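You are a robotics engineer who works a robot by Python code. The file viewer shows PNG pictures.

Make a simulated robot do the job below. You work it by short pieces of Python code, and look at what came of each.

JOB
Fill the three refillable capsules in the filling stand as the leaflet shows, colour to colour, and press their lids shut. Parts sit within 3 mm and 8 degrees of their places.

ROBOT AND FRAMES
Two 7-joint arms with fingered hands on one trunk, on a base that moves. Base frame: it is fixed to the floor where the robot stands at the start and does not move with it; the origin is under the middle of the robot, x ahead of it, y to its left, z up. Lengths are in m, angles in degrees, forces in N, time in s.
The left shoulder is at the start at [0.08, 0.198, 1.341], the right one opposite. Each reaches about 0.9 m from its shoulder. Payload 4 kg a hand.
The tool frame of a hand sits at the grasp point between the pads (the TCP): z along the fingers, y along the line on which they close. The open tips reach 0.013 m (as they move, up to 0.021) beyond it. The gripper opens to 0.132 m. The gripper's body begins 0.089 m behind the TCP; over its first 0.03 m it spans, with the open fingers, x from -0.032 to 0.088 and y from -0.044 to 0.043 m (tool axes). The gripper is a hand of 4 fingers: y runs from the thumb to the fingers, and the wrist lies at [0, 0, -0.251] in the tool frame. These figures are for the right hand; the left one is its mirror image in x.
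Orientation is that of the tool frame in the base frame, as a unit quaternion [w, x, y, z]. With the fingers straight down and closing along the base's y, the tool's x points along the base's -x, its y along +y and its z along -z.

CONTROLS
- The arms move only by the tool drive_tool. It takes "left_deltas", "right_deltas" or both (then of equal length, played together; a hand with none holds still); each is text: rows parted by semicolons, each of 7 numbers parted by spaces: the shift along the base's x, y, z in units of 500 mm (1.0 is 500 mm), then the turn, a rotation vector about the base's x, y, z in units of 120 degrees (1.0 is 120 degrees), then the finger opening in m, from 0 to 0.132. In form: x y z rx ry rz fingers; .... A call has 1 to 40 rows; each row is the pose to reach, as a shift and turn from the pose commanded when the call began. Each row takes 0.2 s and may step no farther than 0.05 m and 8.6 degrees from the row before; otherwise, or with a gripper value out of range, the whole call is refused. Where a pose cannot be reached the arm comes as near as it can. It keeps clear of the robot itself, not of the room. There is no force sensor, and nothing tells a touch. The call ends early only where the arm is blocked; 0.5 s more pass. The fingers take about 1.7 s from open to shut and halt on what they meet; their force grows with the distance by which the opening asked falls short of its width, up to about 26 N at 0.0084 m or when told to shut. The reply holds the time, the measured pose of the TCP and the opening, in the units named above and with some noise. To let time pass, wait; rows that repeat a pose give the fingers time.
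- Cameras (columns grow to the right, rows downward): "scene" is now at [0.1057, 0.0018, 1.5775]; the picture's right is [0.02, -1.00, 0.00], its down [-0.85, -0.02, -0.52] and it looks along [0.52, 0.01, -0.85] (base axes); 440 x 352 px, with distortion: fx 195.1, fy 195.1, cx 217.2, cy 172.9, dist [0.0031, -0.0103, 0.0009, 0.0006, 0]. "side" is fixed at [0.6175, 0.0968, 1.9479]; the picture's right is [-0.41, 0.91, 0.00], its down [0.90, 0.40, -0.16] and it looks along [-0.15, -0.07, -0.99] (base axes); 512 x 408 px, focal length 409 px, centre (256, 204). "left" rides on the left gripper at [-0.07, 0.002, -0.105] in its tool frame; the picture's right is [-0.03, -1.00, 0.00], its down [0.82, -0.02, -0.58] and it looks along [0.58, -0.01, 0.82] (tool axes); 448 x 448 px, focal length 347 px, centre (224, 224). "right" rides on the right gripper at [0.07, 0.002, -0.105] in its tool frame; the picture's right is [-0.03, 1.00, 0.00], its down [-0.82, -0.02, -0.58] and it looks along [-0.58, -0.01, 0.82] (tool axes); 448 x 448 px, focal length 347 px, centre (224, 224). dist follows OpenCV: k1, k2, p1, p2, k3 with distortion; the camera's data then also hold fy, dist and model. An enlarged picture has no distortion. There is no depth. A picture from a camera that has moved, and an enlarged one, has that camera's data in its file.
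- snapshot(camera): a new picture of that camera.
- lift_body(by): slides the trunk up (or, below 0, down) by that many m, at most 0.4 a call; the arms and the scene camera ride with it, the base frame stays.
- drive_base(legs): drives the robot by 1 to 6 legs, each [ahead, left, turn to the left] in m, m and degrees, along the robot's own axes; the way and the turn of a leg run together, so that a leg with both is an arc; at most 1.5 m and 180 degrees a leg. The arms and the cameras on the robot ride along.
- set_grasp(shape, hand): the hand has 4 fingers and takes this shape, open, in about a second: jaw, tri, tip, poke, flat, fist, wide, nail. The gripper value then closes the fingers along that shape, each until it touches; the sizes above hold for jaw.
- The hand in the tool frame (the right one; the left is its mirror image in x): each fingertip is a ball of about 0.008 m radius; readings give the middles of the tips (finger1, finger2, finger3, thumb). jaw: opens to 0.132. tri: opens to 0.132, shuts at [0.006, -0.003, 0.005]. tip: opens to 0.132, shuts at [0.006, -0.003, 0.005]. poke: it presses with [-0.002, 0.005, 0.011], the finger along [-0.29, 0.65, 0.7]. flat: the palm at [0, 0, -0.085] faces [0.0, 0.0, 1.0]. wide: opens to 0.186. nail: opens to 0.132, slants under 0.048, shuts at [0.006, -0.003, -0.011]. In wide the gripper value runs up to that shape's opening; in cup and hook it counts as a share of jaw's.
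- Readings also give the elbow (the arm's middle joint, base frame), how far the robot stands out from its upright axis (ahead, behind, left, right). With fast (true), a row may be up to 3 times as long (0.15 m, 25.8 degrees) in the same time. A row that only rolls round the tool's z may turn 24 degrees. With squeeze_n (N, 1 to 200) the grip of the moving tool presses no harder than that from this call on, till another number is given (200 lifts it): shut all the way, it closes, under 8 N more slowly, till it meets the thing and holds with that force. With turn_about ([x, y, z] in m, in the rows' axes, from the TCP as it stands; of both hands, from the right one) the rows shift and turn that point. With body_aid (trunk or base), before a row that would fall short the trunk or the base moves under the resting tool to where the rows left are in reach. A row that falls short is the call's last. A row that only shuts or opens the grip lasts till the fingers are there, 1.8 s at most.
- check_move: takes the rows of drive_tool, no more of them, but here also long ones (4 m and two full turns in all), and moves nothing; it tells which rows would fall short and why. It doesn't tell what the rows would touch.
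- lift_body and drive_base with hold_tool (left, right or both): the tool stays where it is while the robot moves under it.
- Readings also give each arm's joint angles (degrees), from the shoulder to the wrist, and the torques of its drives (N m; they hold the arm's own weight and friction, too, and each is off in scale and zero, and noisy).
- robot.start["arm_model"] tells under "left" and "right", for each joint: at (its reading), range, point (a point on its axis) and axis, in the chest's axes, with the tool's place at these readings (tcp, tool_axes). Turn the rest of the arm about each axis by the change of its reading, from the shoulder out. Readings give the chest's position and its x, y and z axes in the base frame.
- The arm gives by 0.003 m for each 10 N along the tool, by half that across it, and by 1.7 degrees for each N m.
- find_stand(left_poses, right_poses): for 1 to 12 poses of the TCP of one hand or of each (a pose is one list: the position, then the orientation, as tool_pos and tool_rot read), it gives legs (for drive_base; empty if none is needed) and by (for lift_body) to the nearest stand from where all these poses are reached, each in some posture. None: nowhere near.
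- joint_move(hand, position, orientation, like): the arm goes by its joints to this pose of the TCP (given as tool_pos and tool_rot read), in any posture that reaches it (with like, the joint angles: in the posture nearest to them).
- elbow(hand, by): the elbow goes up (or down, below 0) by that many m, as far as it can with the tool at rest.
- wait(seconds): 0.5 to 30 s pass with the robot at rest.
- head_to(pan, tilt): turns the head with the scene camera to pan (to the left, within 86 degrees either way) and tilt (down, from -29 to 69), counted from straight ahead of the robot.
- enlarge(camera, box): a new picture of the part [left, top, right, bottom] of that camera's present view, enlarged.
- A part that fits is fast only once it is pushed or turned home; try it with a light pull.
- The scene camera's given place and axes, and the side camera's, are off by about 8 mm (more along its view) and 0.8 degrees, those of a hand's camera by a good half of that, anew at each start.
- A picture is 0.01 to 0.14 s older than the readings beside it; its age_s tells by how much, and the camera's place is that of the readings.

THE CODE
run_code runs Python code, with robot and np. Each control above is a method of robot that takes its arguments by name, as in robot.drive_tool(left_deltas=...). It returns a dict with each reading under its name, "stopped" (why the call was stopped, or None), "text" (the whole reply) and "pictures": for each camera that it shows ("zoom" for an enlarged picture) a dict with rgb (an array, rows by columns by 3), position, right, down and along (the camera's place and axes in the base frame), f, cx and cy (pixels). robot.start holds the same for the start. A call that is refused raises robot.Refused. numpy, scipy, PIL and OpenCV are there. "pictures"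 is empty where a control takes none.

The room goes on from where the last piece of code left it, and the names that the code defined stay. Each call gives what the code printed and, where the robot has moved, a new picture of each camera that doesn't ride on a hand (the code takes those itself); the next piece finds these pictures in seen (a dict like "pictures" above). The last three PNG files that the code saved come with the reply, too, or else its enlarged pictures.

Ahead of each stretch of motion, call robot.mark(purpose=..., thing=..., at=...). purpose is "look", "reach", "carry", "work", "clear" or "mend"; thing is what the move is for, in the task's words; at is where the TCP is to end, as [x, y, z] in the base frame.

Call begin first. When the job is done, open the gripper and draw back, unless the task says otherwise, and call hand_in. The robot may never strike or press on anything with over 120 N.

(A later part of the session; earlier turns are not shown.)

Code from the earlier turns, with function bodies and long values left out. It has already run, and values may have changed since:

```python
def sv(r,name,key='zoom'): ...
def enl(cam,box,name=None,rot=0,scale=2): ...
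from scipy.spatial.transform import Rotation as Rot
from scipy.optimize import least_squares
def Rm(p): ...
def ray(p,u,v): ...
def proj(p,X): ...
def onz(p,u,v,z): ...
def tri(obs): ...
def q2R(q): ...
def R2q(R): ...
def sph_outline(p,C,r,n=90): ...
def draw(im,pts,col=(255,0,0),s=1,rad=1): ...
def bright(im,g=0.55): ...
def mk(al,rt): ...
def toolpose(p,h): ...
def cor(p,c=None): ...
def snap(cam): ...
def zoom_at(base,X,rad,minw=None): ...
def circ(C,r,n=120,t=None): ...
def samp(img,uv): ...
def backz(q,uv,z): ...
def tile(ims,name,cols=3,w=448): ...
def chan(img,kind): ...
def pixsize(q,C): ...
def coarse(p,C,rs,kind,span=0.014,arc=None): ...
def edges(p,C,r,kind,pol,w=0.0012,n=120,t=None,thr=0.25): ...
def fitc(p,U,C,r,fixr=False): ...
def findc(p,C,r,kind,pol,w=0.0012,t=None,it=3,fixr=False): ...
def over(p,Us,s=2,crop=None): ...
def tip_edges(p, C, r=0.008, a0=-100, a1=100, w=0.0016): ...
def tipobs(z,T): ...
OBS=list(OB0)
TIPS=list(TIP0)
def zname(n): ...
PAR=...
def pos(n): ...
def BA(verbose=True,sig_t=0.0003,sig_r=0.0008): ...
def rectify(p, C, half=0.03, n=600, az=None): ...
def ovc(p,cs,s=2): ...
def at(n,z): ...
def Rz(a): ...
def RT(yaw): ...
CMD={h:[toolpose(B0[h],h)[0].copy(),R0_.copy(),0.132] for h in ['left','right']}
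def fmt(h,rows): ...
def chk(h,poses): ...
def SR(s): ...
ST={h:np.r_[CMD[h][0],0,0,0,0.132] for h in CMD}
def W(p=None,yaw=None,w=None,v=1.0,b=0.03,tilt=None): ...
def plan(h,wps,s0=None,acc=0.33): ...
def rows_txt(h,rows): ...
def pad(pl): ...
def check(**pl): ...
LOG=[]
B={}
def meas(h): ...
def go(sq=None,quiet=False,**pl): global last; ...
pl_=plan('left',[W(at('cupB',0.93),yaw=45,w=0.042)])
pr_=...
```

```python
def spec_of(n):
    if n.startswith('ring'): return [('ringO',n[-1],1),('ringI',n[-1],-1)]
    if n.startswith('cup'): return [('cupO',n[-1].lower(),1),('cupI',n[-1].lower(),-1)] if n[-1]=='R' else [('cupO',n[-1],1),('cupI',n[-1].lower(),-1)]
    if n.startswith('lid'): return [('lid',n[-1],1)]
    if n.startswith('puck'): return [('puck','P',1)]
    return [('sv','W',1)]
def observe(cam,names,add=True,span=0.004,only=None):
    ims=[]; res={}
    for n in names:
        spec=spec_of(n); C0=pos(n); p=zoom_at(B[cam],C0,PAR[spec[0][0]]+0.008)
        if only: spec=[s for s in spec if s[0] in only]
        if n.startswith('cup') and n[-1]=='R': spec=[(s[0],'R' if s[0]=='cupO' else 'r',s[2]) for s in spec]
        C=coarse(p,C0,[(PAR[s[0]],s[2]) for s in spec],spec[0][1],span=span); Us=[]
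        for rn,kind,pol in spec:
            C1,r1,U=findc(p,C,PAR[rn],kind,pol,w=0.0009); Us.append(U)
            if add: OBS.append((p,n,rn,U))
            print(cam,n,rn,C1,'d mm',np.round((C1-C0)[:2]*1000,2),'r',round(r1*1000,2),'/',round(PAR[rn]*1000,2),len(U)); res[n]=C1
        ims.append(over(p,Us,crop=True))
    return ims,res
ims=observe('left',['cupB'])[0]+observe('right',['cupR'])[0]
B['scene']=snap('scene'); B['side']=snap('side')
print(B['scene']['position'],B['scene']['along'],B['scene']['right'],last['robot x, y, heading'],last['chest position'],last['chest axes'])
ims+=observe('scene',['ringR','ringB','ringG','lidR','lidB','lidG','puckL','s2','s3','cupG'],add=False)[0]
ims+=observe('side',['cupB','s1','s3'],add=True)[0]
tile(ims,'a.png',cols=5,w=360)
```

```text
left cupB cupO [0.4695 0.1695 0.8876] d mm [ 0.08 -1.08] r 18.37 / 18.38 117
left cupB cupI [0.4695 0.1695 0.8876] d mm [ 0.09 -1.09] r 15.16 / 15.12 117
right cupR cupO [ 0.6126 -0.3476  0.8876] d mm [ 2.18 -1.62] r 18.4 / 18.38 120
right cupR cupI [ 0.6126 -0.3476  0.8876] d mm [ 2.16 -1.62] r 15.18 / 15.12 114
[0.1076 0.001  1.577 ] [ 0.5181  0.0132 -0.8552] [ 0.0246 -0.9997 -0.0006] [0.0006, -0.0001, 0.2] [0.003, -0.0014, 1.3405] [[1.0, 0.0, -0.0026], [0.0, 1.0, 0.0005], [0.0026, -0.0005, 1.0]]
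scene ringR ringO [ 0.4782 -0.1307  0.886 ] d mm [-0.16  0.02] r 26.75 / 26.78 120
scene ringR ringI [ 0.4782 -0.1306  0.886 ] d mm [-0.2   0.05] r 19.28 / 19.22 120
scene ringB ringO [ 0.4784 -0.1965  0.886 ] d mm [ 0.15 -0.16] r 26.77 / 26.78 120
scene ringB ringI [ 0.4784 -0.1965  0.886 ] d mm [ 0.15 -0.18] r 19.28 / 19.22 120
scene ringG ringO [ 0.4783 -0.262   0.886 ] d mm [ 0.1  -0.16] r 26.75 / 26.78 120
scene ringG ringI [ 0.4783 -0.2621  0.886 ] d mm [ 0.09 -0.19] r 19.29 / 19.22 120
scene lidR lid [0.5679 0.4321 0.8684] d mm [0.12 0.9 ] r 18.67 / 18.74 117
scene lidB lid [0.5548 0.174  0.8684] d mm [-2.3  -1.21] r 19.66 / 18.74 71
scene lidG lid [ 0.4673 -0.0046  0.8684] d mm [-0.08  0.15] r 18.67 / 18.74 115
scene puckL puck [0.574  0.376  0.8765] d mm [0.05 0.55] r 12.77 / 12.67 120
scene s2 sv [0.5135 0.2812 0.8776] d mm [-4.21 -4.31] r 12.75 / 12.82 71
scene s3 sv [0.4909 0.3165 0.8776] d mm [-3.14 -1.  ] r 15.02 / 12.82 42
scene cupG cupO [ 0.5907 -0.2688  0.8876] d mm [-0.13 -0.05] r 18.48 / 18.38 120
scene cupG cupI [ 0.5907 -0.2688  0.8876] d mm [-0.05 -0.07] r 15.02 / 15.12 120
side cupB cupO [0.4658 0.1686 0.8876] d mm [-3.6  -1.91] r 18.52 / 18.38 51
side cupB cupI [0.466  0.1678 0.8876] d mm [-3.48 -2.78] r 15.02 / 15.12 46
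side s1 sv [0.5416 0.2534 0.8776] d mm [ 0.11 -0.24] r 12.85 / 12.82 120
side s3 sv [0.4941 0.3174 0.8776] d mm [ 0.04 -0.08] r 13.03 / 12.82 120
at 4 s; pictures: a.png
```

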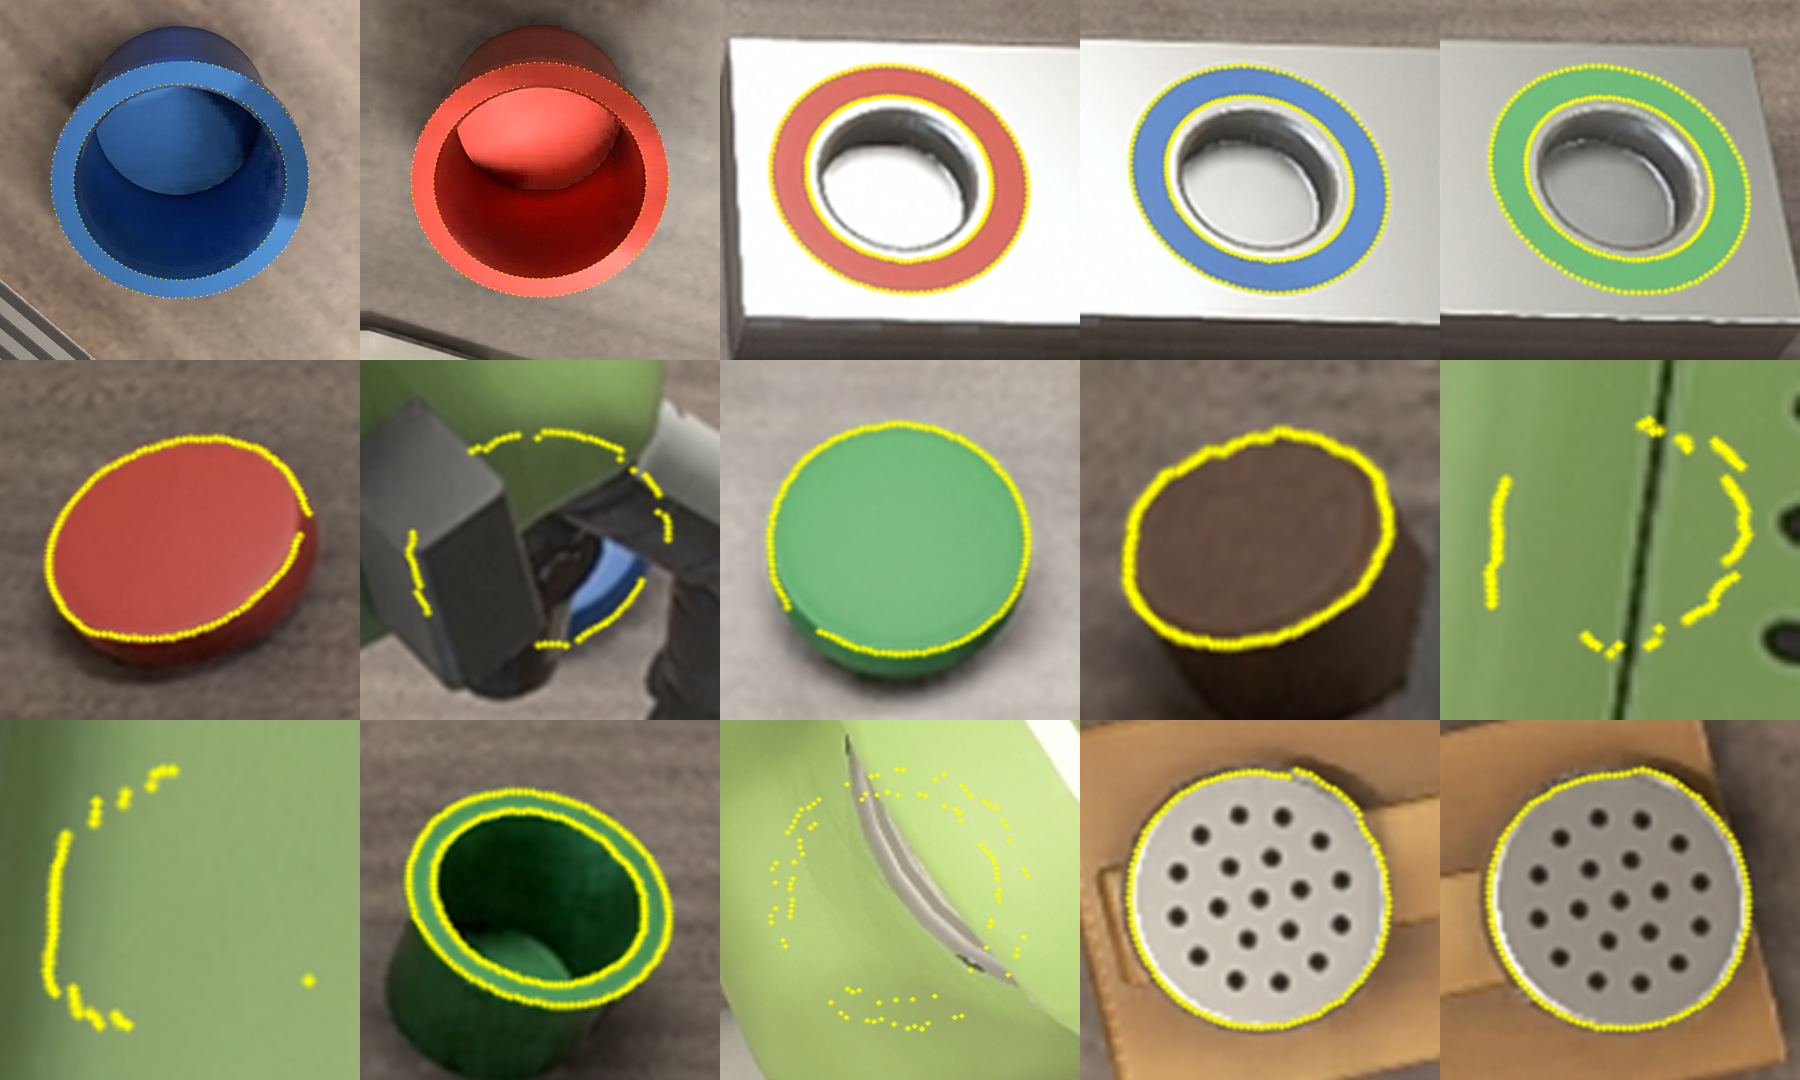

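```python
OBS=[o for o in OBS if not(o[0]['cam']=='side' and o[1]=='cupB')]
observe('scene',['ringR','ringB','ringG','lidR','puckL'],add=True)
def tipobs2(h,T,a=(-20,110)):
    t,R=toolpose(B[h],h); z=zoom_at(B[h],t+R@T,0.012)
    a0,a1=a if (T[1]>0)==(h=='left') else (-a[1],-a[0])
    return (z,np.array(T),tip_edges(z,t+R@T,a0=a0,a1=a1,w=0.0016))
new=[tipobs2(h,np.array([sx*0.018,sy*0.029,0.0052]),a=(10,130)) for h in ['left','right'] for sx in(1,-1) for sy in (1,-1)]
def showtips(L,name):
    ims=[]
    for z,T,U in L:
        t,R=toolpose(z,z['cam']); im=over(z,[U],s=1); draw(im,sph_outline(cor(z),t+R@T,0.008)); ims.append(im)
    tile(ims,name,cols=4)
showtips(new,'a.png')
```

```text
scene ringR ringO [ 0.4782 -0.1307  0.886 ] d mm [-0.15  0.02] r 26.75 / 26.78 120
scene ringR ringI [ 0.4782 -0.1306  0.886 ] d mm [-0.2   0.05] r 19.27 / 19.22 120
scene ringB ringO [ 0.4784 -0.1965  0.886 ] d mm [ 0.15 -0.17] r 26.78 / 26.78 120
scene ringB ringI [ 0.4784 -0.1965  0.886 ] d mm [ 0.15 -0.18] r 19.28 / 19.22 120
scene ringG ringO [ 0.4783 -0.2621  0.886 ] d mm [ 0.09 -0.17] r 26.76 / 26.78 120
scene ringG ringI [ 0.4783 -0.2621  0.886 ] d mm [ 0.1  -0.19] r 19.29 / 19.22 120
scene lidR lid [0.5678 0.4321 0.8684] d mm [0.09 0.9 ] r 18.67 / 18.74 117
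scene puckL puck [0.574  0.376  0.8765] d mm [-0.02  0.55] r 12.77 / 12.67 120
at 4 s; pictures: a.png
```

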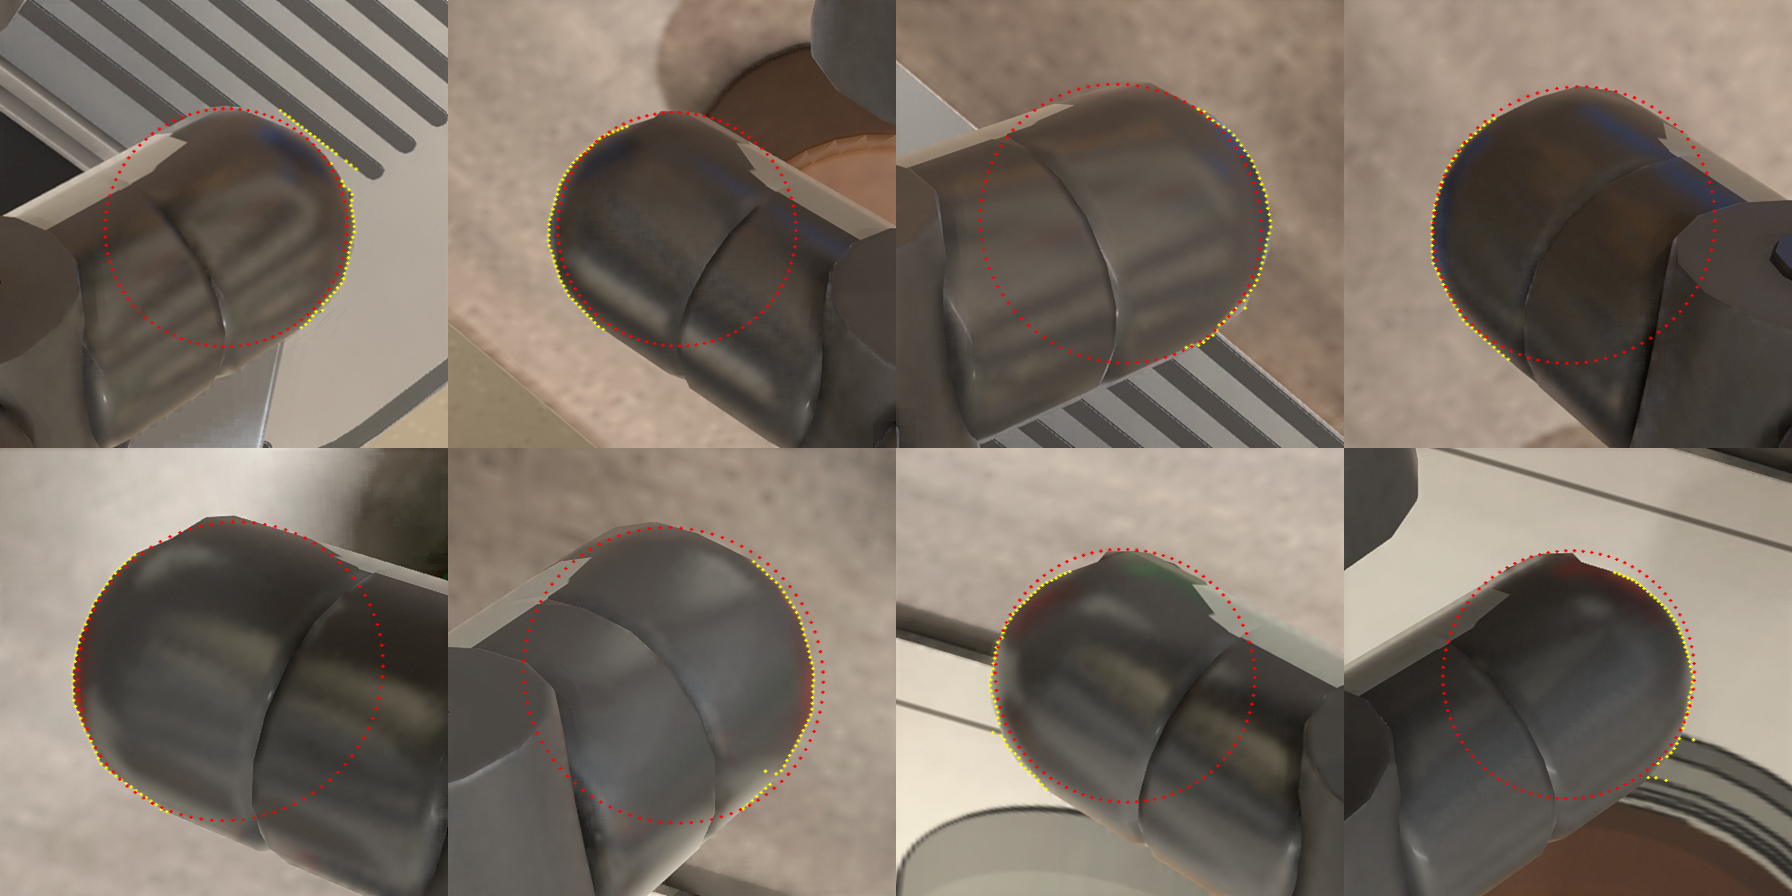

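```python
TIPS+=new
s,f=BA(sig_t=0.001,sig_r=0.002)
print([ (o[0]['cam'],o[1],round(float(np.std(r_)),2)) for o,r_ in zip([o for o in OBS if len(o[3])>=8],f(s.x,True)) if o[0]['cam'] in('left','right')])
print([round(float(np.median(r_))*0.6,2) for r_ in f(s.x,True)[-16:]])
print(np.round(s.x[-24:].reshape(-1,6)*np.r_[[1000]*3,[57.3]*3],2))
```

```text
left mm [-1.8662  0.0923 -2.8466] deg [-0.412   0.0319  0.0336] sd [0.34 0.67 0.78] [0.18 0.13 0.06]
right mm [-1.9135 -1.7364  5.7269] deg [-0.5227  0.2396 -0.1374] sd [0.25 0.58 0.78] [0.11 0.1  0.07]
scene mm [-4.413  -0.189   4.4386] deg [-0.3071 -0.6529  0.2256] sd [1.23 1.52 1.5 ] [0.1  0.08 0.08]
side mm [-2.2343 -6.8125 -2.1659] deg [-0.0604  0.5087  0.1742] sd [2.64 2.86 2.02] [0.15 0.14 0.08]
{'z_ring': ((886.54), (1.12)), 'z_cup': ((888.26), (1.12)), 'z_lid': ((869.17), (1.25)), 'z_puck': ((877.15), (1.24)), 'z_s': ((878.07), (1.21)), 'ringO': ((26.85), (0.05)), 'ringI': ((19.28), (0.04)), 'cupO': ((18.42), (0.04)), 'cupI': ((15.17), (0.03)), 'lid': ((18.76), (0.09)), 'puck': ((12.71), (0.08)), 'sv': ((12.88), (0.06)), 'tr': ((7.69), (0.11)), 'tz': ((-0.24), (0.92)), 'ty': ((-0.4), (0.15))}
ringR [ 0.479  -0.1311  0.8865] 0.55 | ringB [ 0.4789 -0.197   0.8865] 0.58 | ringG [ 0.4788 -0.2627  0.8865] 0.63 | cupB [0.4701 0.1705 0.8883] 0.63 | cupG [ 0.5917 -0.2696  0.8883] 0.68 | cupR [ 0.6114 -0.347   0.8883] 0.76 | puckM [0.4711 0.0869 0.8771] 0.59 | puckR [ 0.4667 -0.3422  0.8771] 0.73 | puckL [0.5749 0.3761 0.8771] 0.84 | lidG [ 0.4681 -0.005   0.8692] 0.57 | lidB [0.558  0.1754 0.8692] 0.67 | lidR [0.5687 0.432  0.8692] 0.9 | s1 [0.5424 0.2539 0.8781] 0.69 | s2 [0.5185 0.286  0.8781] 0.71 | s3 [0.4948 0.318  0.8781] 0.74 | 
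cost 134.16280214936776 1911
slack mm [('l', -0.2, -0.48, 0.01), ('l', 0.0, 0.15, -0.02), ('r', -0.92, 0.68, 0.16), ('r', 0.67, -0.32, -0.11)]
[('left', 'cupB', 0.17), ('left', 'cupB', 0.3), ('left', 's1', 0.07), ('left', 's2', 0.07), ('left', 's3', 0.23), ('right', 'ringR', 0.19), ('right', 'ringR', 0.18), ('right', 'ringB', 0.15), ('right', 'ringB', 0.17), ('right', 'ringG', 0.16), ('right', 'ringG', 0.17), ('right', 'cupG', 0.23), ('right', 'cupG', 0.24), ('right', 'cupR', 0.42), ('right', 'cupR', 0.27), ('left', 'cupB', 0.16), ('left', 'cupB', 0.11), ('right', 'cupR', 0.16), ('right', 'cupR', 0.14)]
[-0.14, 0.03, 0.17, -0.09, 0.09, 0.01, 0.03, 0.22, 0.23, 0.31, 0.06, -0.07, -0.21, -0.52, -0.26, -0.32]
[[-0.2  -0.48  0.01 -0.02  0.01  0.  ]
 [ 0.    0.15 -0.02  0.01  0.03 -0.04]
 [-0.92  0.68  0.16  0.03 -0.06 -0.03]
 [ 0.67 -0.32 -0.11 -0.01 -0.03 -0.01]]
at 4 s; pictures: none, as the robot has not moved
```

```python
def locate(h,kind,C0,span=0.004,col=None,zfree=True,t=None,normal=False):
    """circle centre (base frame as the hand camera's readings see it), using known radii for the depth"""
    n=kind+(col or ''); spec=spec_of(n); p=zoom_at(B[h],C0,PAR[spec[0][0]]+0.008)
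    C=coarse(p,C0,[(PAR[s[0]],s[2]) for s in spec],spec[0][1],span=span); Us=[]
    for rn,k,pol in spec:
        C1,r1,U=findc(p,C,PAR[rn],k,pol,w=0.001,t=t); Us.append((rn,U))
    q=cor(p)
    def f(a):
        N=np.array([a[3],a[4],1.]) if normal else np.array([0,0,1.]); out=[]
        for rn,U in Us:
            d=np.stack([(U[:,0]-q['cx'])/q['f'],(U[:,1]-q['cy'])/q['f'],np.ones(len(U))],-1)@Rm(q)
            c=np.array([a[0],a[1],a[2] if zfree else C0[2]])
            X=q['position']+d*(((c-q['position'])@N)/(d@N))[:,None]; out.append((np.linalg.norm(X-c,axis=1)-PAR[rn])/0.0001)
        return np.concatenate(out)
    s=least_squares(f,np.r_[C1,0,0],loss='cauchy',x_scale=[1e-3]*3+[1e-2]*2)
    X=s.x[:3].copy()
    if not zfree: X[2]=C0[2]
    tt,R=toolpose(p,h)
    print(h,n,'at',X,'from tcp mm',np.round((X-tt)*1000,2),'tool',np.round(R.T@(X-tt)*1000,2),'n',[len(u) for _,u in Us],'res',round(float(np.median(np.abs(s.fun)))*0.1,3),('tilt',np.round(np.degrees(s.x[3:5]),1)) if normal else '')
    IM.append(over(p,[u for _,u in Us],crop=True))
    return X,X-tt
IM=[]
Xl,dl=locate('left','cup',pos('cupB'),col='B'); Xr,dr=locate('right','cup',pos('cupR'),col='R')
tl=ST['left'][:3]+dl+[0,0,0.0025]; tr_=ST['right'][:3]+dr+[0,0,0.0025]; print(tl,tr_)
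robot.mark(purpose='reach',thing='red capsule (right hand) and blue capsule (left hand)',at=tr_.tolist())
go(left=plan('left',[W(tl,v=0.4)]),right=plan('right',[W(tr_,v=0.4)]))
IM=[]
Xl,dl=locate('left','cup',pos('cupB'),col='B'); Xr,dr=locate('right','cup',pos('cupR'),col='R')
tile([B['left']['rgb'],B['right']['rgb']]+IM,'a.png',cols=2,w=600)
```

```text
left cupB at [0.47   0.17   0.8886] from tcp mm [  1.75  -0.21 -42.45] tool [-0.89 -1.49 42.45] n [118, 117] res 0.018 
right cupR at [ 0.6119 -0.3476  0.8884] from tcp mm [  1.62  -0.02 -43.25] tool [-1.71 -0.52 43.24] n [120, 118] res 0.021 
[0.4712 0.1703 0.89  ] [ 0.612  -0.346   0.8893]
t 5.0 rows 4 stopped None
left tcp [0.4706 0.1706 0.8904] err mm [-0.58  0.25  0.39] deg [ 0.44 -0.09 -0.25] read-cam [-0.8  1.3 -0.7] width 0.0413
   tips [[-0.0173, 0.0293, 0.006], [0.0181, 0.0287, 0.0054], [0.018, -0.0286, 0.0061], [-0.0177, -0.0291, 0.0053]] 
   q [-4.0, -17.7, 59.5, 67.0, 126.3, 139.3, -94.7] tau [-0.22, 8.26, 11.17, 6.32, 0.07, -0.05, 0.03]
right tcp [ 0.611  -0.3455  0.8905] err mm [-1.07  0.5   1.22] deg [-0.12  0.25  0.15] read-cam [ 0.6 -0.6  2. ] width 0.0421
   tips [[0.0187, 0.0293, 0.0054], [-0.0174, 0.0297, 0.0061], [-0.0185, -0.029, 0.0045], [0.0183, -0.029, 0.0046]] 
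   q [15.7, 27.0, 35.7, 34.1, 139.4, 119.2, 13.8] tau [0.06, 18.39, 11.8, 5.94, 0.02, -0.05, 0.13]
left cupB at [0.4704 0.1708 0.8884] from tcp mm [-0.17  0.22 -2.03] tool [-0.02  0.27  2.03] n [114, 119] res 0.023 
right cupR at [ 0.6119 -0.3463  0.8873] from tcp mm [ 0.89 -0.83 -3.14] tool [-0.57 -1.09  3.14] n [116, 95] res 0.024
at 5 s; pictures: scene, side, a.png
```

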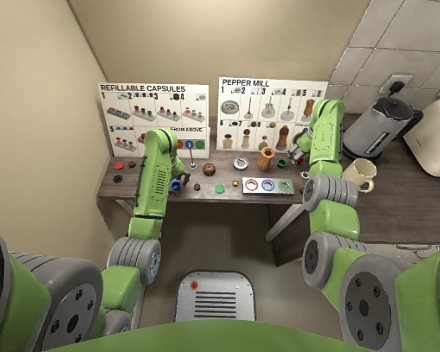

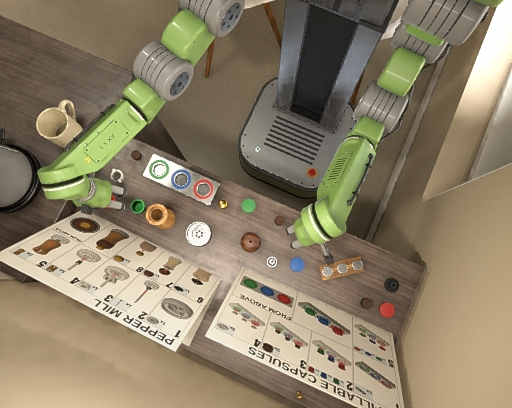

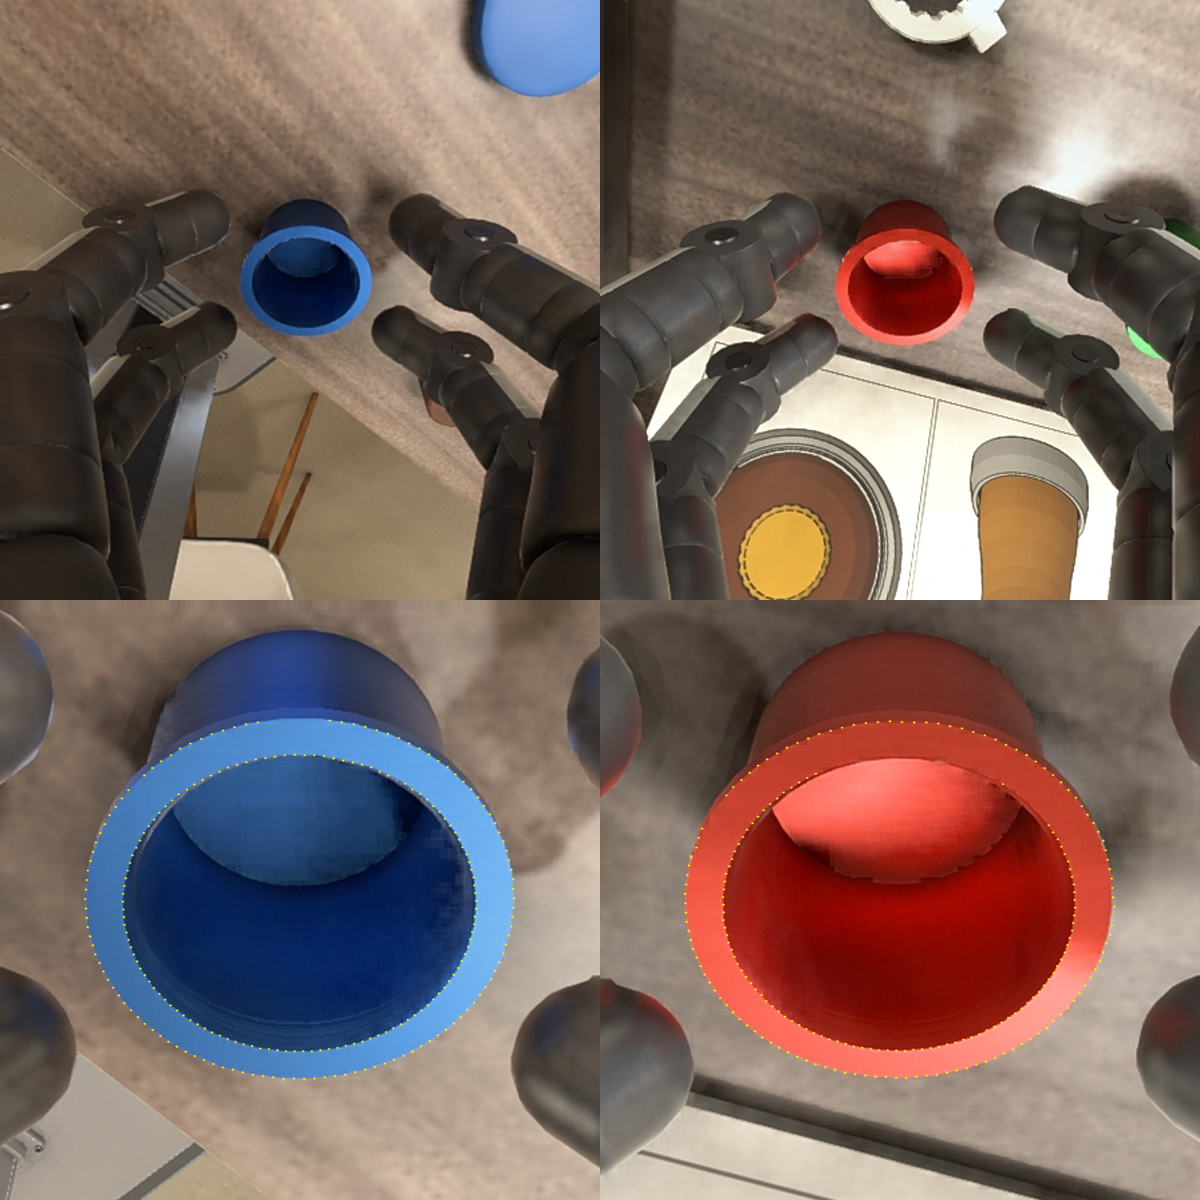

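```python
def grip(h,w):
    s=ST[h].copy(); s[6]=w; return s[None]
robot.mark(purpose='reach',thing='red capsule (right hand) and blue capsule (left hand)',at=ST['right'][:3].tolist())
go(sq=8,left=grip('left',0),right=grip('right',0))
IM=[]
Xl,dl=locate('left','cup',pos('cupB'),col='B',normal=True); Xr,dr=locate('right','cup',pos('cupR'),col='R',normal=True)
tile([B['left']['rgb'],B['right']['rgb']]+IM,'a.png',cols=2,w=600)
```

```text
t 6.9 rows 1 stopped None
left tcp [0.4707 0.1706 0.8903] err mm [-0.49  0.26  0.29] deg [ 0.44 -0.1  -0.27] read-cam [-0.8  1.3 -0.7] width 0.0119
   tips [[-0.0176, 0.0098, 0.004], [0.0184, 0.0091, 0.0034], [0.0178, -0.009, 0.0041], [-0.0189, -0.0119, 0.0041]] 
   q [-4.0, -17.8, 59.5, 67.0, 126.3, 139.3, -94.8] tau [0.43, 8.51, 11.34, 6.03, 0.04, 0.08, 0.02]
right tcp [ 0.6117 -0.3448  0.8893] err mm [-0.33  1.11  0.09] deg [-0.16  0.17  0.13] read-cam [ 0.3 -1.3  2.2] width 0.0148
   tips [[0.0175, 0.0106, 0.0032], [-0.0181, 0.0113, 0.0037], [-0.0176, -0.0108, 0.0029], [0.019, -0.0113, 0.0032]] 
   q [15.6, 27.1, 35.5, 34.0, 139.5, 119.0, 13.9] tau [0.88, 18.31, 12.2, 6.41, -0.05, -0.04, 0.12]
left cupB at [0.4708 0.1704 0.8964] from tcp mm [ 0.1  -0.17  6.03] tool [ 0.01 -0.16 -6.03] n [95, 96] res 0.031 ('tilt', array([-1.2,  0.2]))
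right cupR at [ 0.6118 -0.3448  0.8962] from tcp mm [0.1  0.07 6.9 ] tool [-0.09  0.02 -6.9 ] n [49, 52] res 0.039 ('tilt', array([1. , 2.1]))
at 7 s; pictures: scene, side, a.png
```

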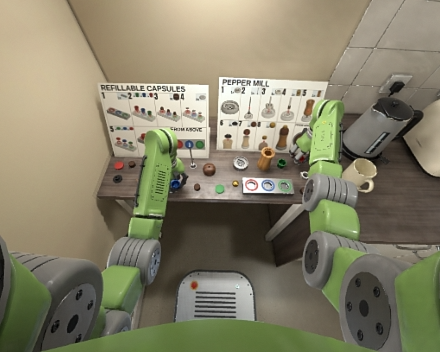

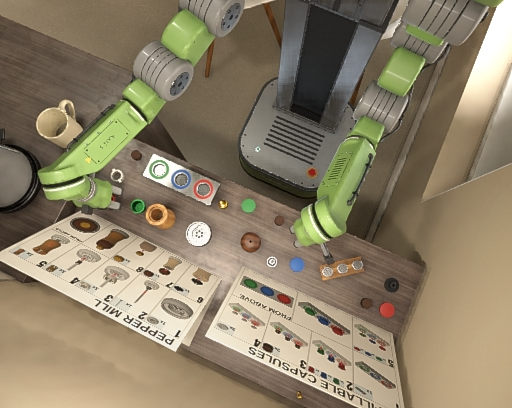

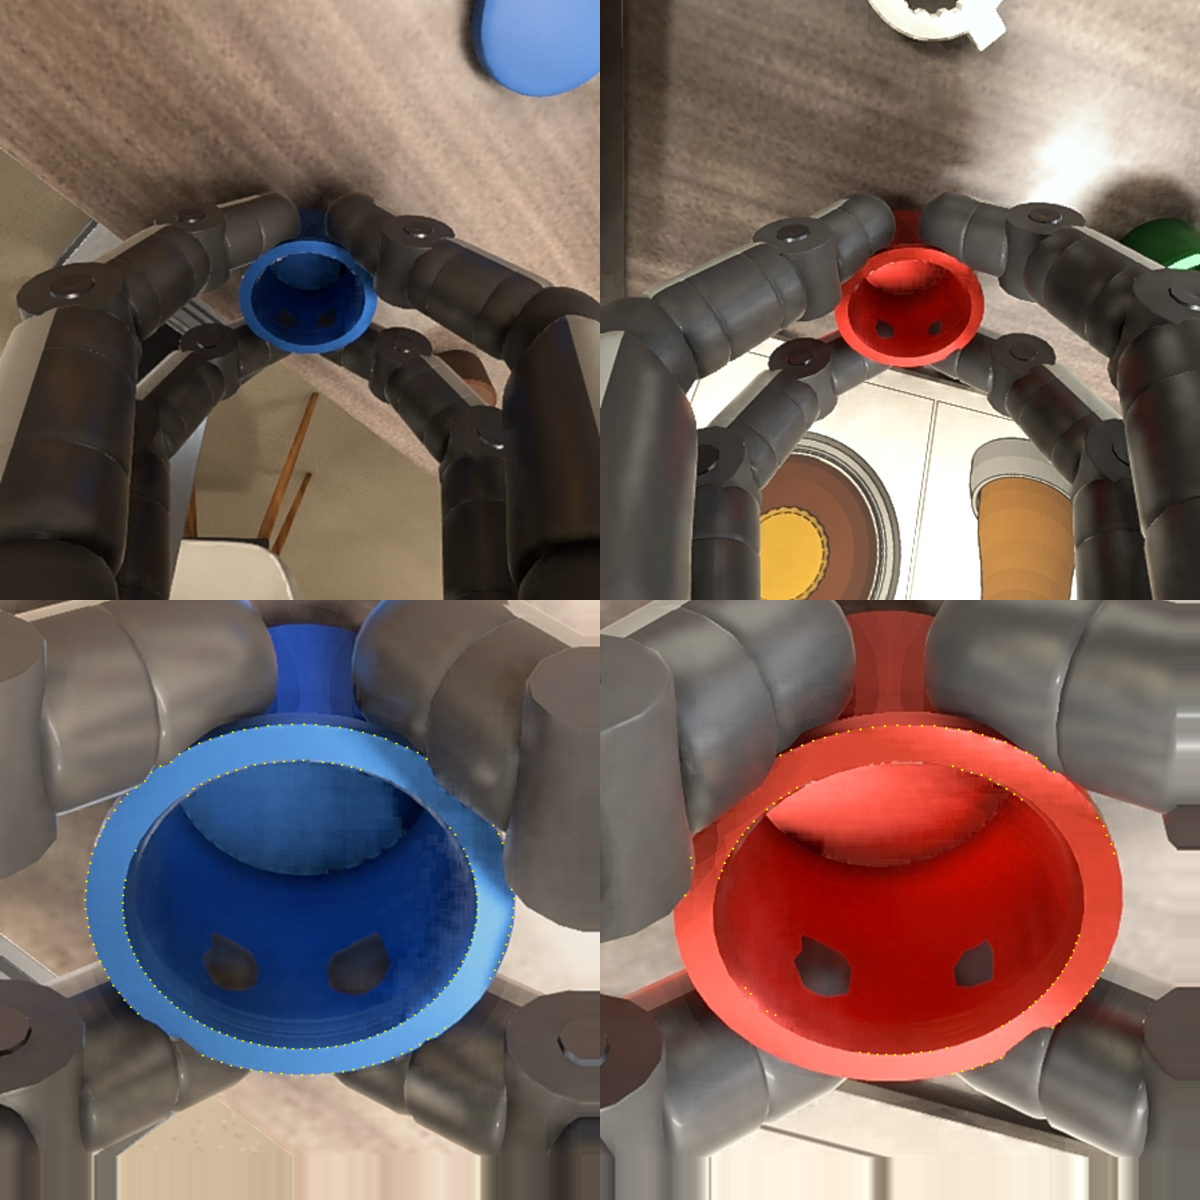

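```python
def off(n,z,dx=0,dy=0): return at(n,z)+[dx,dy,0]
p=plan('right',[W(np.r_[ST['right'][:2],0.94],yaw=26,b=0.03,v=0.6),W([0.49,-0.29,0.95],yaw=60,b=0.06),W(off('ringR',0.945),yaw=88,b=0.022),W(off('ringR',0.919),yaw=90,v=0.4)])
r=robot.check_move(right_deltas=rows_txt('right',p)); print(len(p),r['text'])
if 'every row' in r['text']:
    robot.mark(purpose='carry',thing='red capsule',at=off('ringR',0.9).tolist())
    go(right=p)
    tile([B['right']['rgb']],'a.png',cols=1,w=896)
```

```text
13 every row is in reach
right fingertips at the last pose, as now bent (base frame): [[0.468, -0.15, 0.918], [0.467, -0.114, 0.918], [0.489, -0.114, 0.918], [0.489, -0.151, 0.918]]
t 10.7 rows 13 stopped None
right tcp [ 0.4774 -0.1306  0.9183] err mm [-1.57  0.51 -0.65] deg [ 0.04 -0.02 -0.1 ] read-cam [ 0.4 -0.4  2. ] width 0.0136
   tips [[0.0175, 0.0106, 0.0032], [-0.0181, 0.0113, 0.0037], [-0.0182, -0.0105, 0.0033], [0.0188, -0.0105, 0.003]] 
   q [-9.3, -21.1, 75.7, 51.1, 130.7, 133.7, -39.9] tau [0.89, 9.69, 11.9, 6.34, -0.06, -0.07, 0.12]
at 11 s; pictures: scene, side, a.png
```

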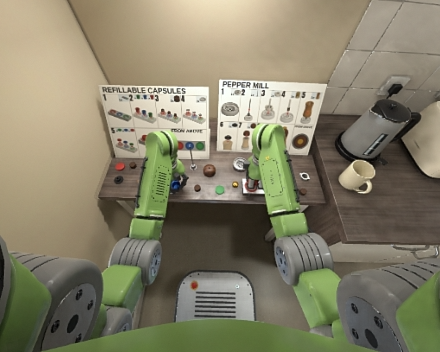

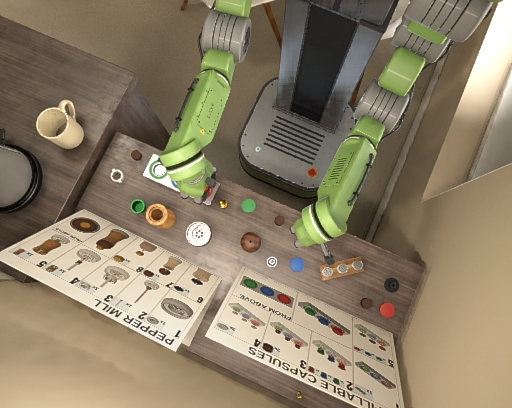

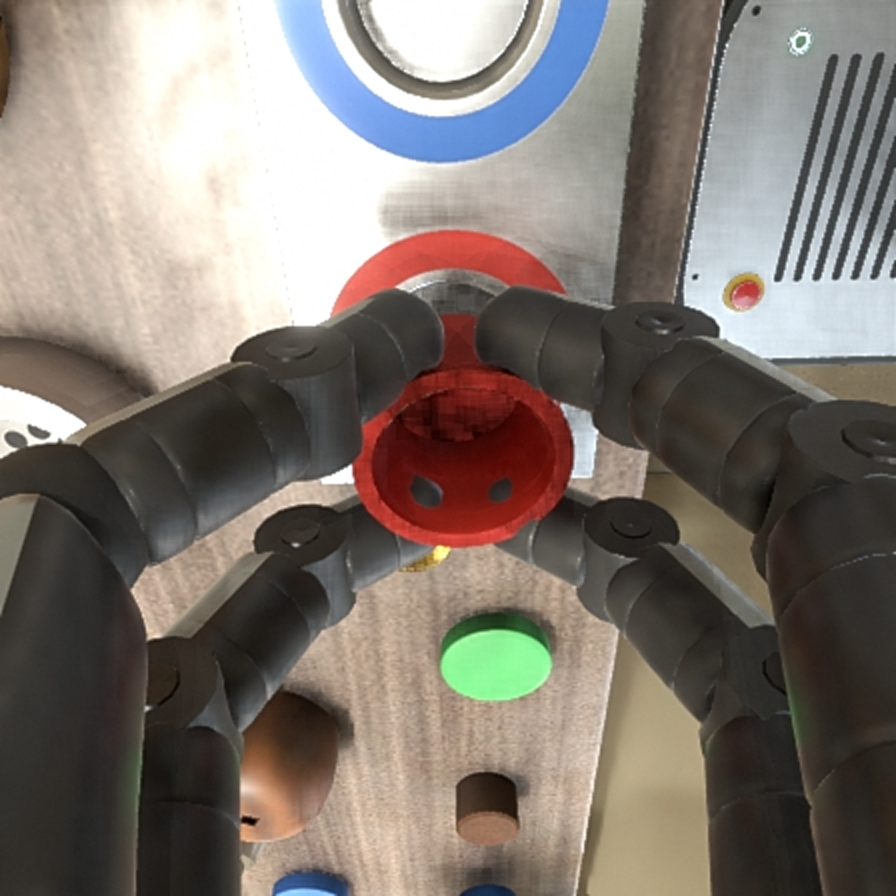

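```python
def arc(h,half,flip=False,n=100):
    t,R=toolpose(B[h],h); d=B[h]['position']-t; a=np.arctan2(d[1],d[0])+(np.pi if flip else 0)
    return a+np.radians(np.linspace(-half,half,n))
def addobs(h,n,specs):
    C0=pos(n); p=zoom_at(B[h],C0,PAR[spec_of(n)[0][0]]+0.006); Us=[]
    for (rn,kind,pol),t in zip(spec_of(n),specs):
        C1,r1,U=findc(p,C0,PAR[rn],kind,pol,w=0.003,t=t,fixr=True); Us.append(U); OBS.append((p,n,rn,U))
        print(n,rn,C1,'d',np.round((C1-C0)[:2]*1000,2),len(U))
    IM.append(over(p,Us,s=1)); return C1
IM=[]
addobs('right','ringR',[arc('right',70),arc('right',28)])
addobs('right','ringB',[arc('right',75,True),arc('right',75,True)])
addobs('right','lidG',[None])
addobs('right','puckM',[None])
t,R=toolpose(B['right'],'right')
Xr,dr=locate('right','cup',t+[0,0,0.007],col='R',normal=True)
tile(IM,'a.png',cols=3,w=600)
```

```text
ringR ringO [ 0.4789 -0.1308  0.8865] d [-0.08  0.35] 92
ringR ringI [ 0.4789 -0.1308  0.8865] d [-0.07  0.32] 100
ringB ringO [ 0.4789 -0.1966  0.8865] d [-0.02  0.36] 100
ringB ringI [ 0.4789 -0.1966  0.8865] d [0.01 0.37] 100
lidG lid [ 0.4681 -0.0058  0.8692] d [ 0.05 -0.83] 59
puckM puck [0.4709 0.0854 0.8771] d [-0.27 -1.53] 39
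right cupR at [ 0.4773 -0.1308  0.9255] from tcp mm [-0.12 -0.13  7.14] tool [ 0.13  0.12 -7.14] n [45, 41] res 0.049 ('tilt', array([-2.7,  0.7]))
at 11 s; pictures: a.png
```

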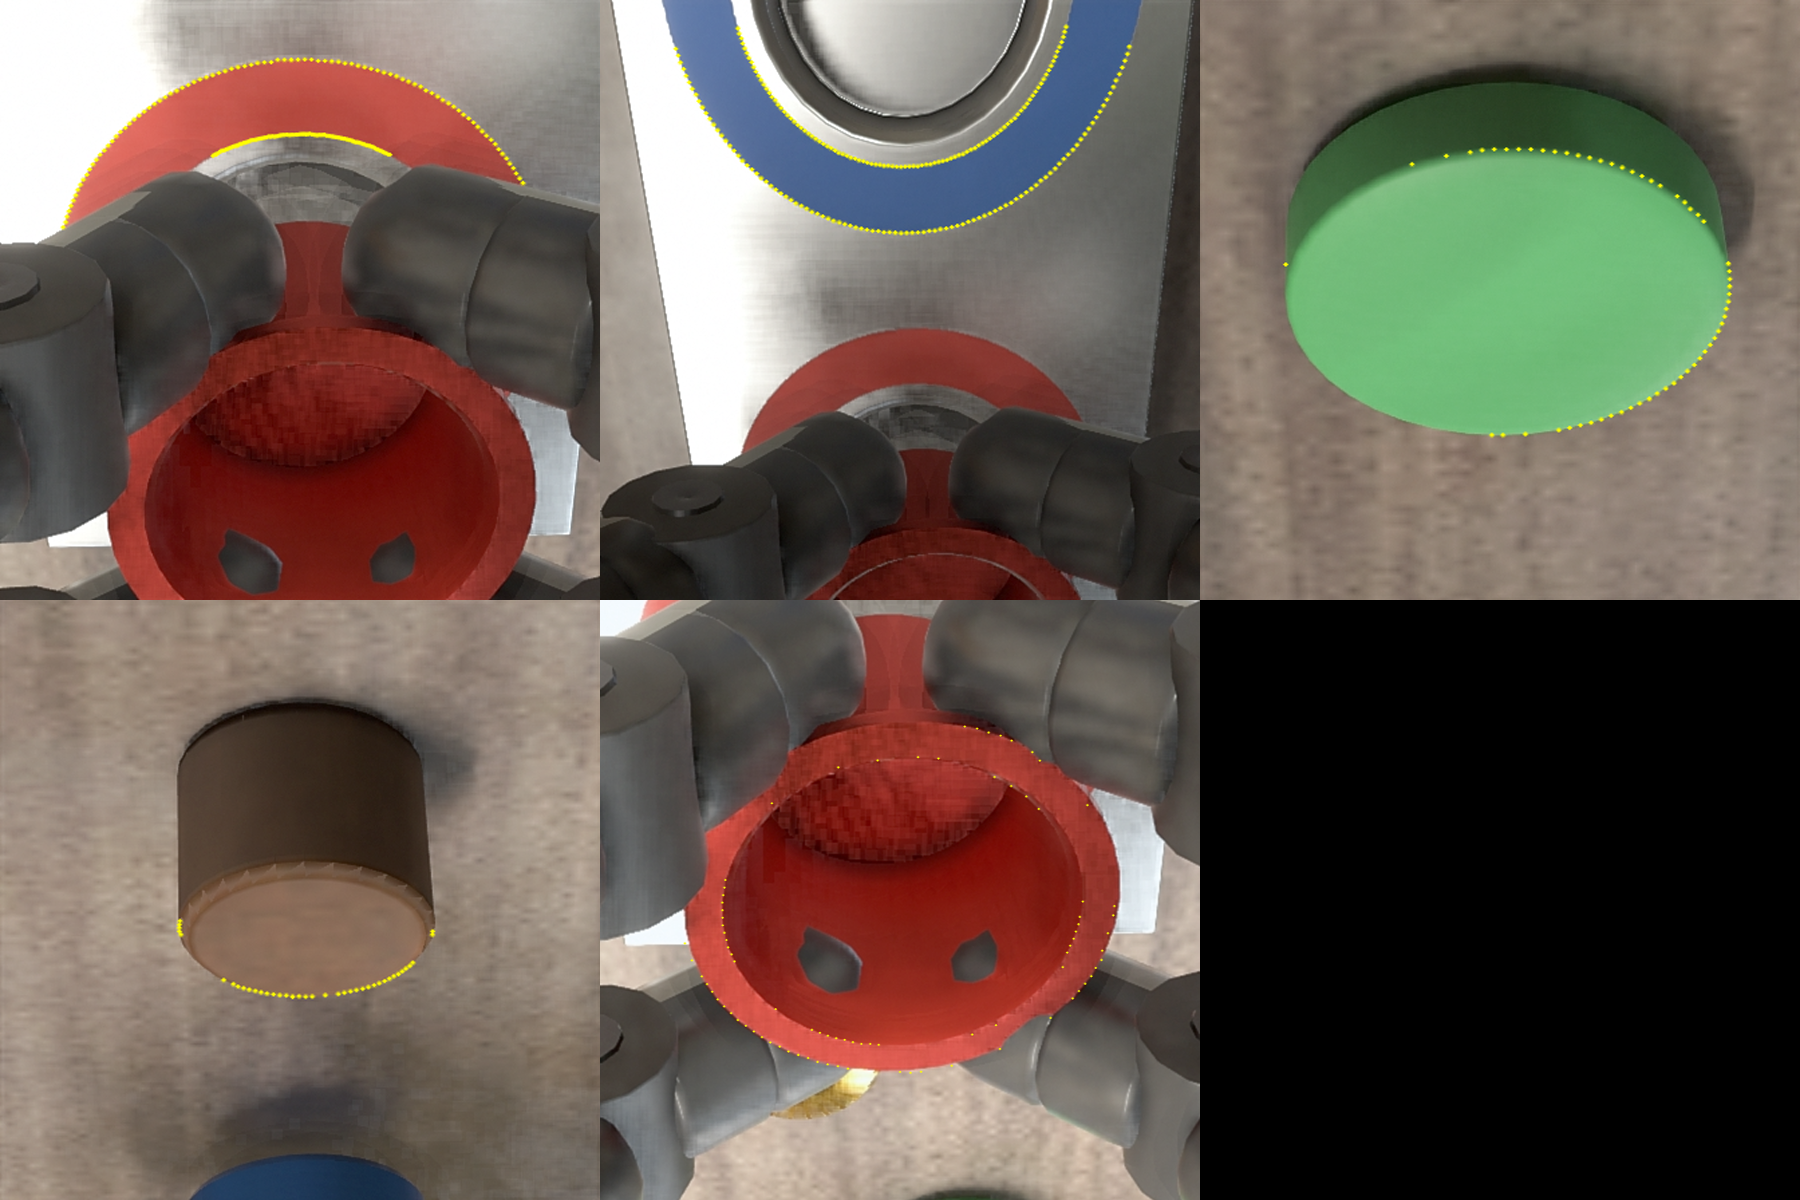

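```python
tgt=ST['right'][:3]+[0.0009,0.0,-0.0175]
robot.mark(purpose='carry',thing='red capsule',at=tgt.tolist())
go(right=plan('right',[W(tgt+[0,0,0.011],v=0.25,b=0.004),W(tgt,v=0.15)]))
IM=[]; t,R=toolpose(B['right'],'right')
Xr,dr=locate('right','cup',t+[0,0,0.007],col='R',normal=True); ims=[B['right']['rgb']]
if dr[2]<0.0095:
    robot.mark(purpose='clear',thing='red capsule',at=tgt.tolist())
    go(right=grip('right',0.04))
    Xr,dr=locate('right','cup',at('ringR',0.901),col='R',normal=True); ims.append(B['right']['rgb'])
tile(ims+IM,'a.png',cols=2,w=600)
```

```text
t 11.8 rows 3 stopped None
right tcp [ 0.4805 -0.1309  0.9045] err mm [0.61 0.28 3.04] deg [ 0.03 -0.16 -0.37] read-cam [0.2 0.8 1.3] width 0.0127
   tips [[0.0175, 0.0106, 0.0032], [-0.0181, 0.0113, 0.0037], [-0.0182, -0.0105, 0.0033], [0.0184, -0.0094, 0.0032]] 
   q [-9.2, -19.7, 72.3, 51.4, 132.7, 130.6, -37.9] tau [0.92, 9.4, 9.91, 5.18, -0.07, -0.37, 0.12]
right cupR at [ 0.48   -0.1304  0.9126] from tcp mm [-0.54  0.46  8.02] tool [-0.46  0.52 -8.02] n [45, 46] res 0.062 ('tilt', array([-4.5,  3.4]))
t 13.1 rows 1 stopped None
right tcp [ 0.4805 -0.1309  0.9009] err mm [ 0.59  0.22 -0.58] deg [ 0.1  -0.08 -0.13] read-cam [ 0.2 -1.   1.7] width 0.0413
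   tips [[0.0176, 0.0282, 0.0051], [-0.0181, 0.0278, 0.005], [-0.0176, -0.0274, 0.0051], [0.0189, -0.0282, 0.0049]] 
   q [-9.2, -19.7, 72.1, 51.4, 132.9, 130.4, -37.9] tau [0.72, 10.32, 11.73, 6.2, -0.05, -0.03, 0.1]
right cupR at [ 0.4791 -0.1303  0.9012] from tcp mm [-1.34  0.63  0.27] tool [-0.63  1.34 -0.27] n [89, 107] res 0.042 ('tilt', array([-0.2, -0.2]))
at 13 s; pictures: scene, side, a.png
```

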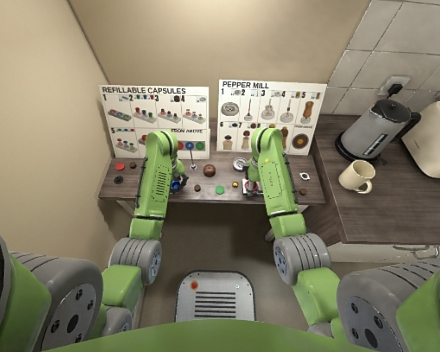

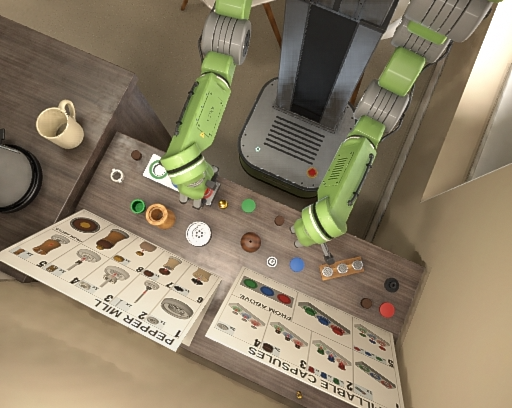

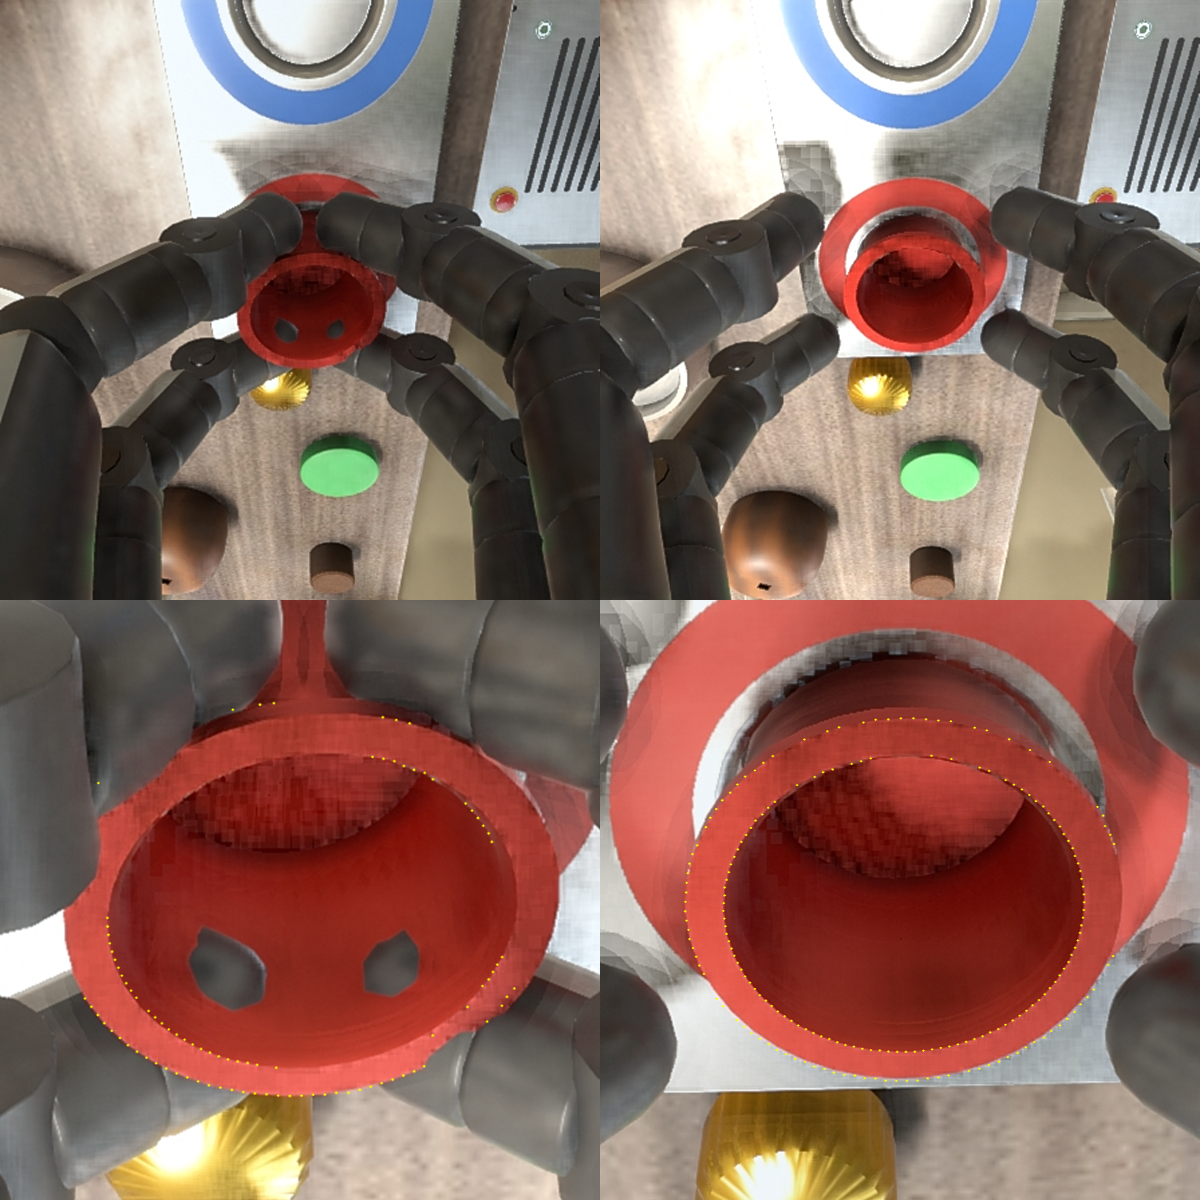

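```python
PAR['z_cupin']=0.9012
def trygo(purpose,thing,at_,sq=None,**pl):
    pp=pad(pl); r=robot.check_move(**{h+'_deltas':rows_txt(h,v) for h,v in pp.items()})
    if 'every row' not in r['text']: print(r['text']); raise SystemExit('not in reach')
    robot.mark(purpose=purpose,thing=thing,at=[float(a) for a in at_]); return go(sq=sq,**pl)
p=plan('right',[W(np.r_[ST['right'][:2],0.945],b=0.02,v=0.6),W([0.50,-0.27,0.955],b=0.06),W(off('cupG',0.945,dy=-0.003),b=0.02),W(off('cupG',0.915),v=0.4)])
trygo('reach','green capsule',off('cupG',0.882),right=p)
IM=[]; Xr,dr=locate('right','cup',pos('cupG'),col='G')
tile([B['right']['rgb']]+IM,'a.png',cols=2,w=600)
```

```text
t 15.6 rows 10 stopped None
right tcp [ 0.5905 -0.2714  0.9144] err mm [-1.18 -1.81 -0.58] deg [ 0.18 -0.09 -0.15] read-cam [-0.5 -0.9  1.4] width 0.0414
   tips [[0.0176, 0.0282, 0.0051], [-0.0181, 0.0278, 0.005], [-0.0176, -0.0274, 0.0051], [0.0189, -0.0282, 0.0049]] 
   q [8.4, 12.9, 54.6, 32.0, 137.4, 123.4, -51.1] tau [0.93, 15.67, 12.44, 6.73, 0.01, -0.12, 0.18]
right cupG at [ 0.5928 -0.27    0.888 ] from tcp mm [  2.28   1.42 -26.42] tool [-1.34 -2.24 26.43] n [120, 120] res 0.023
at 16 s; pictures: scene, side, a.png
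```

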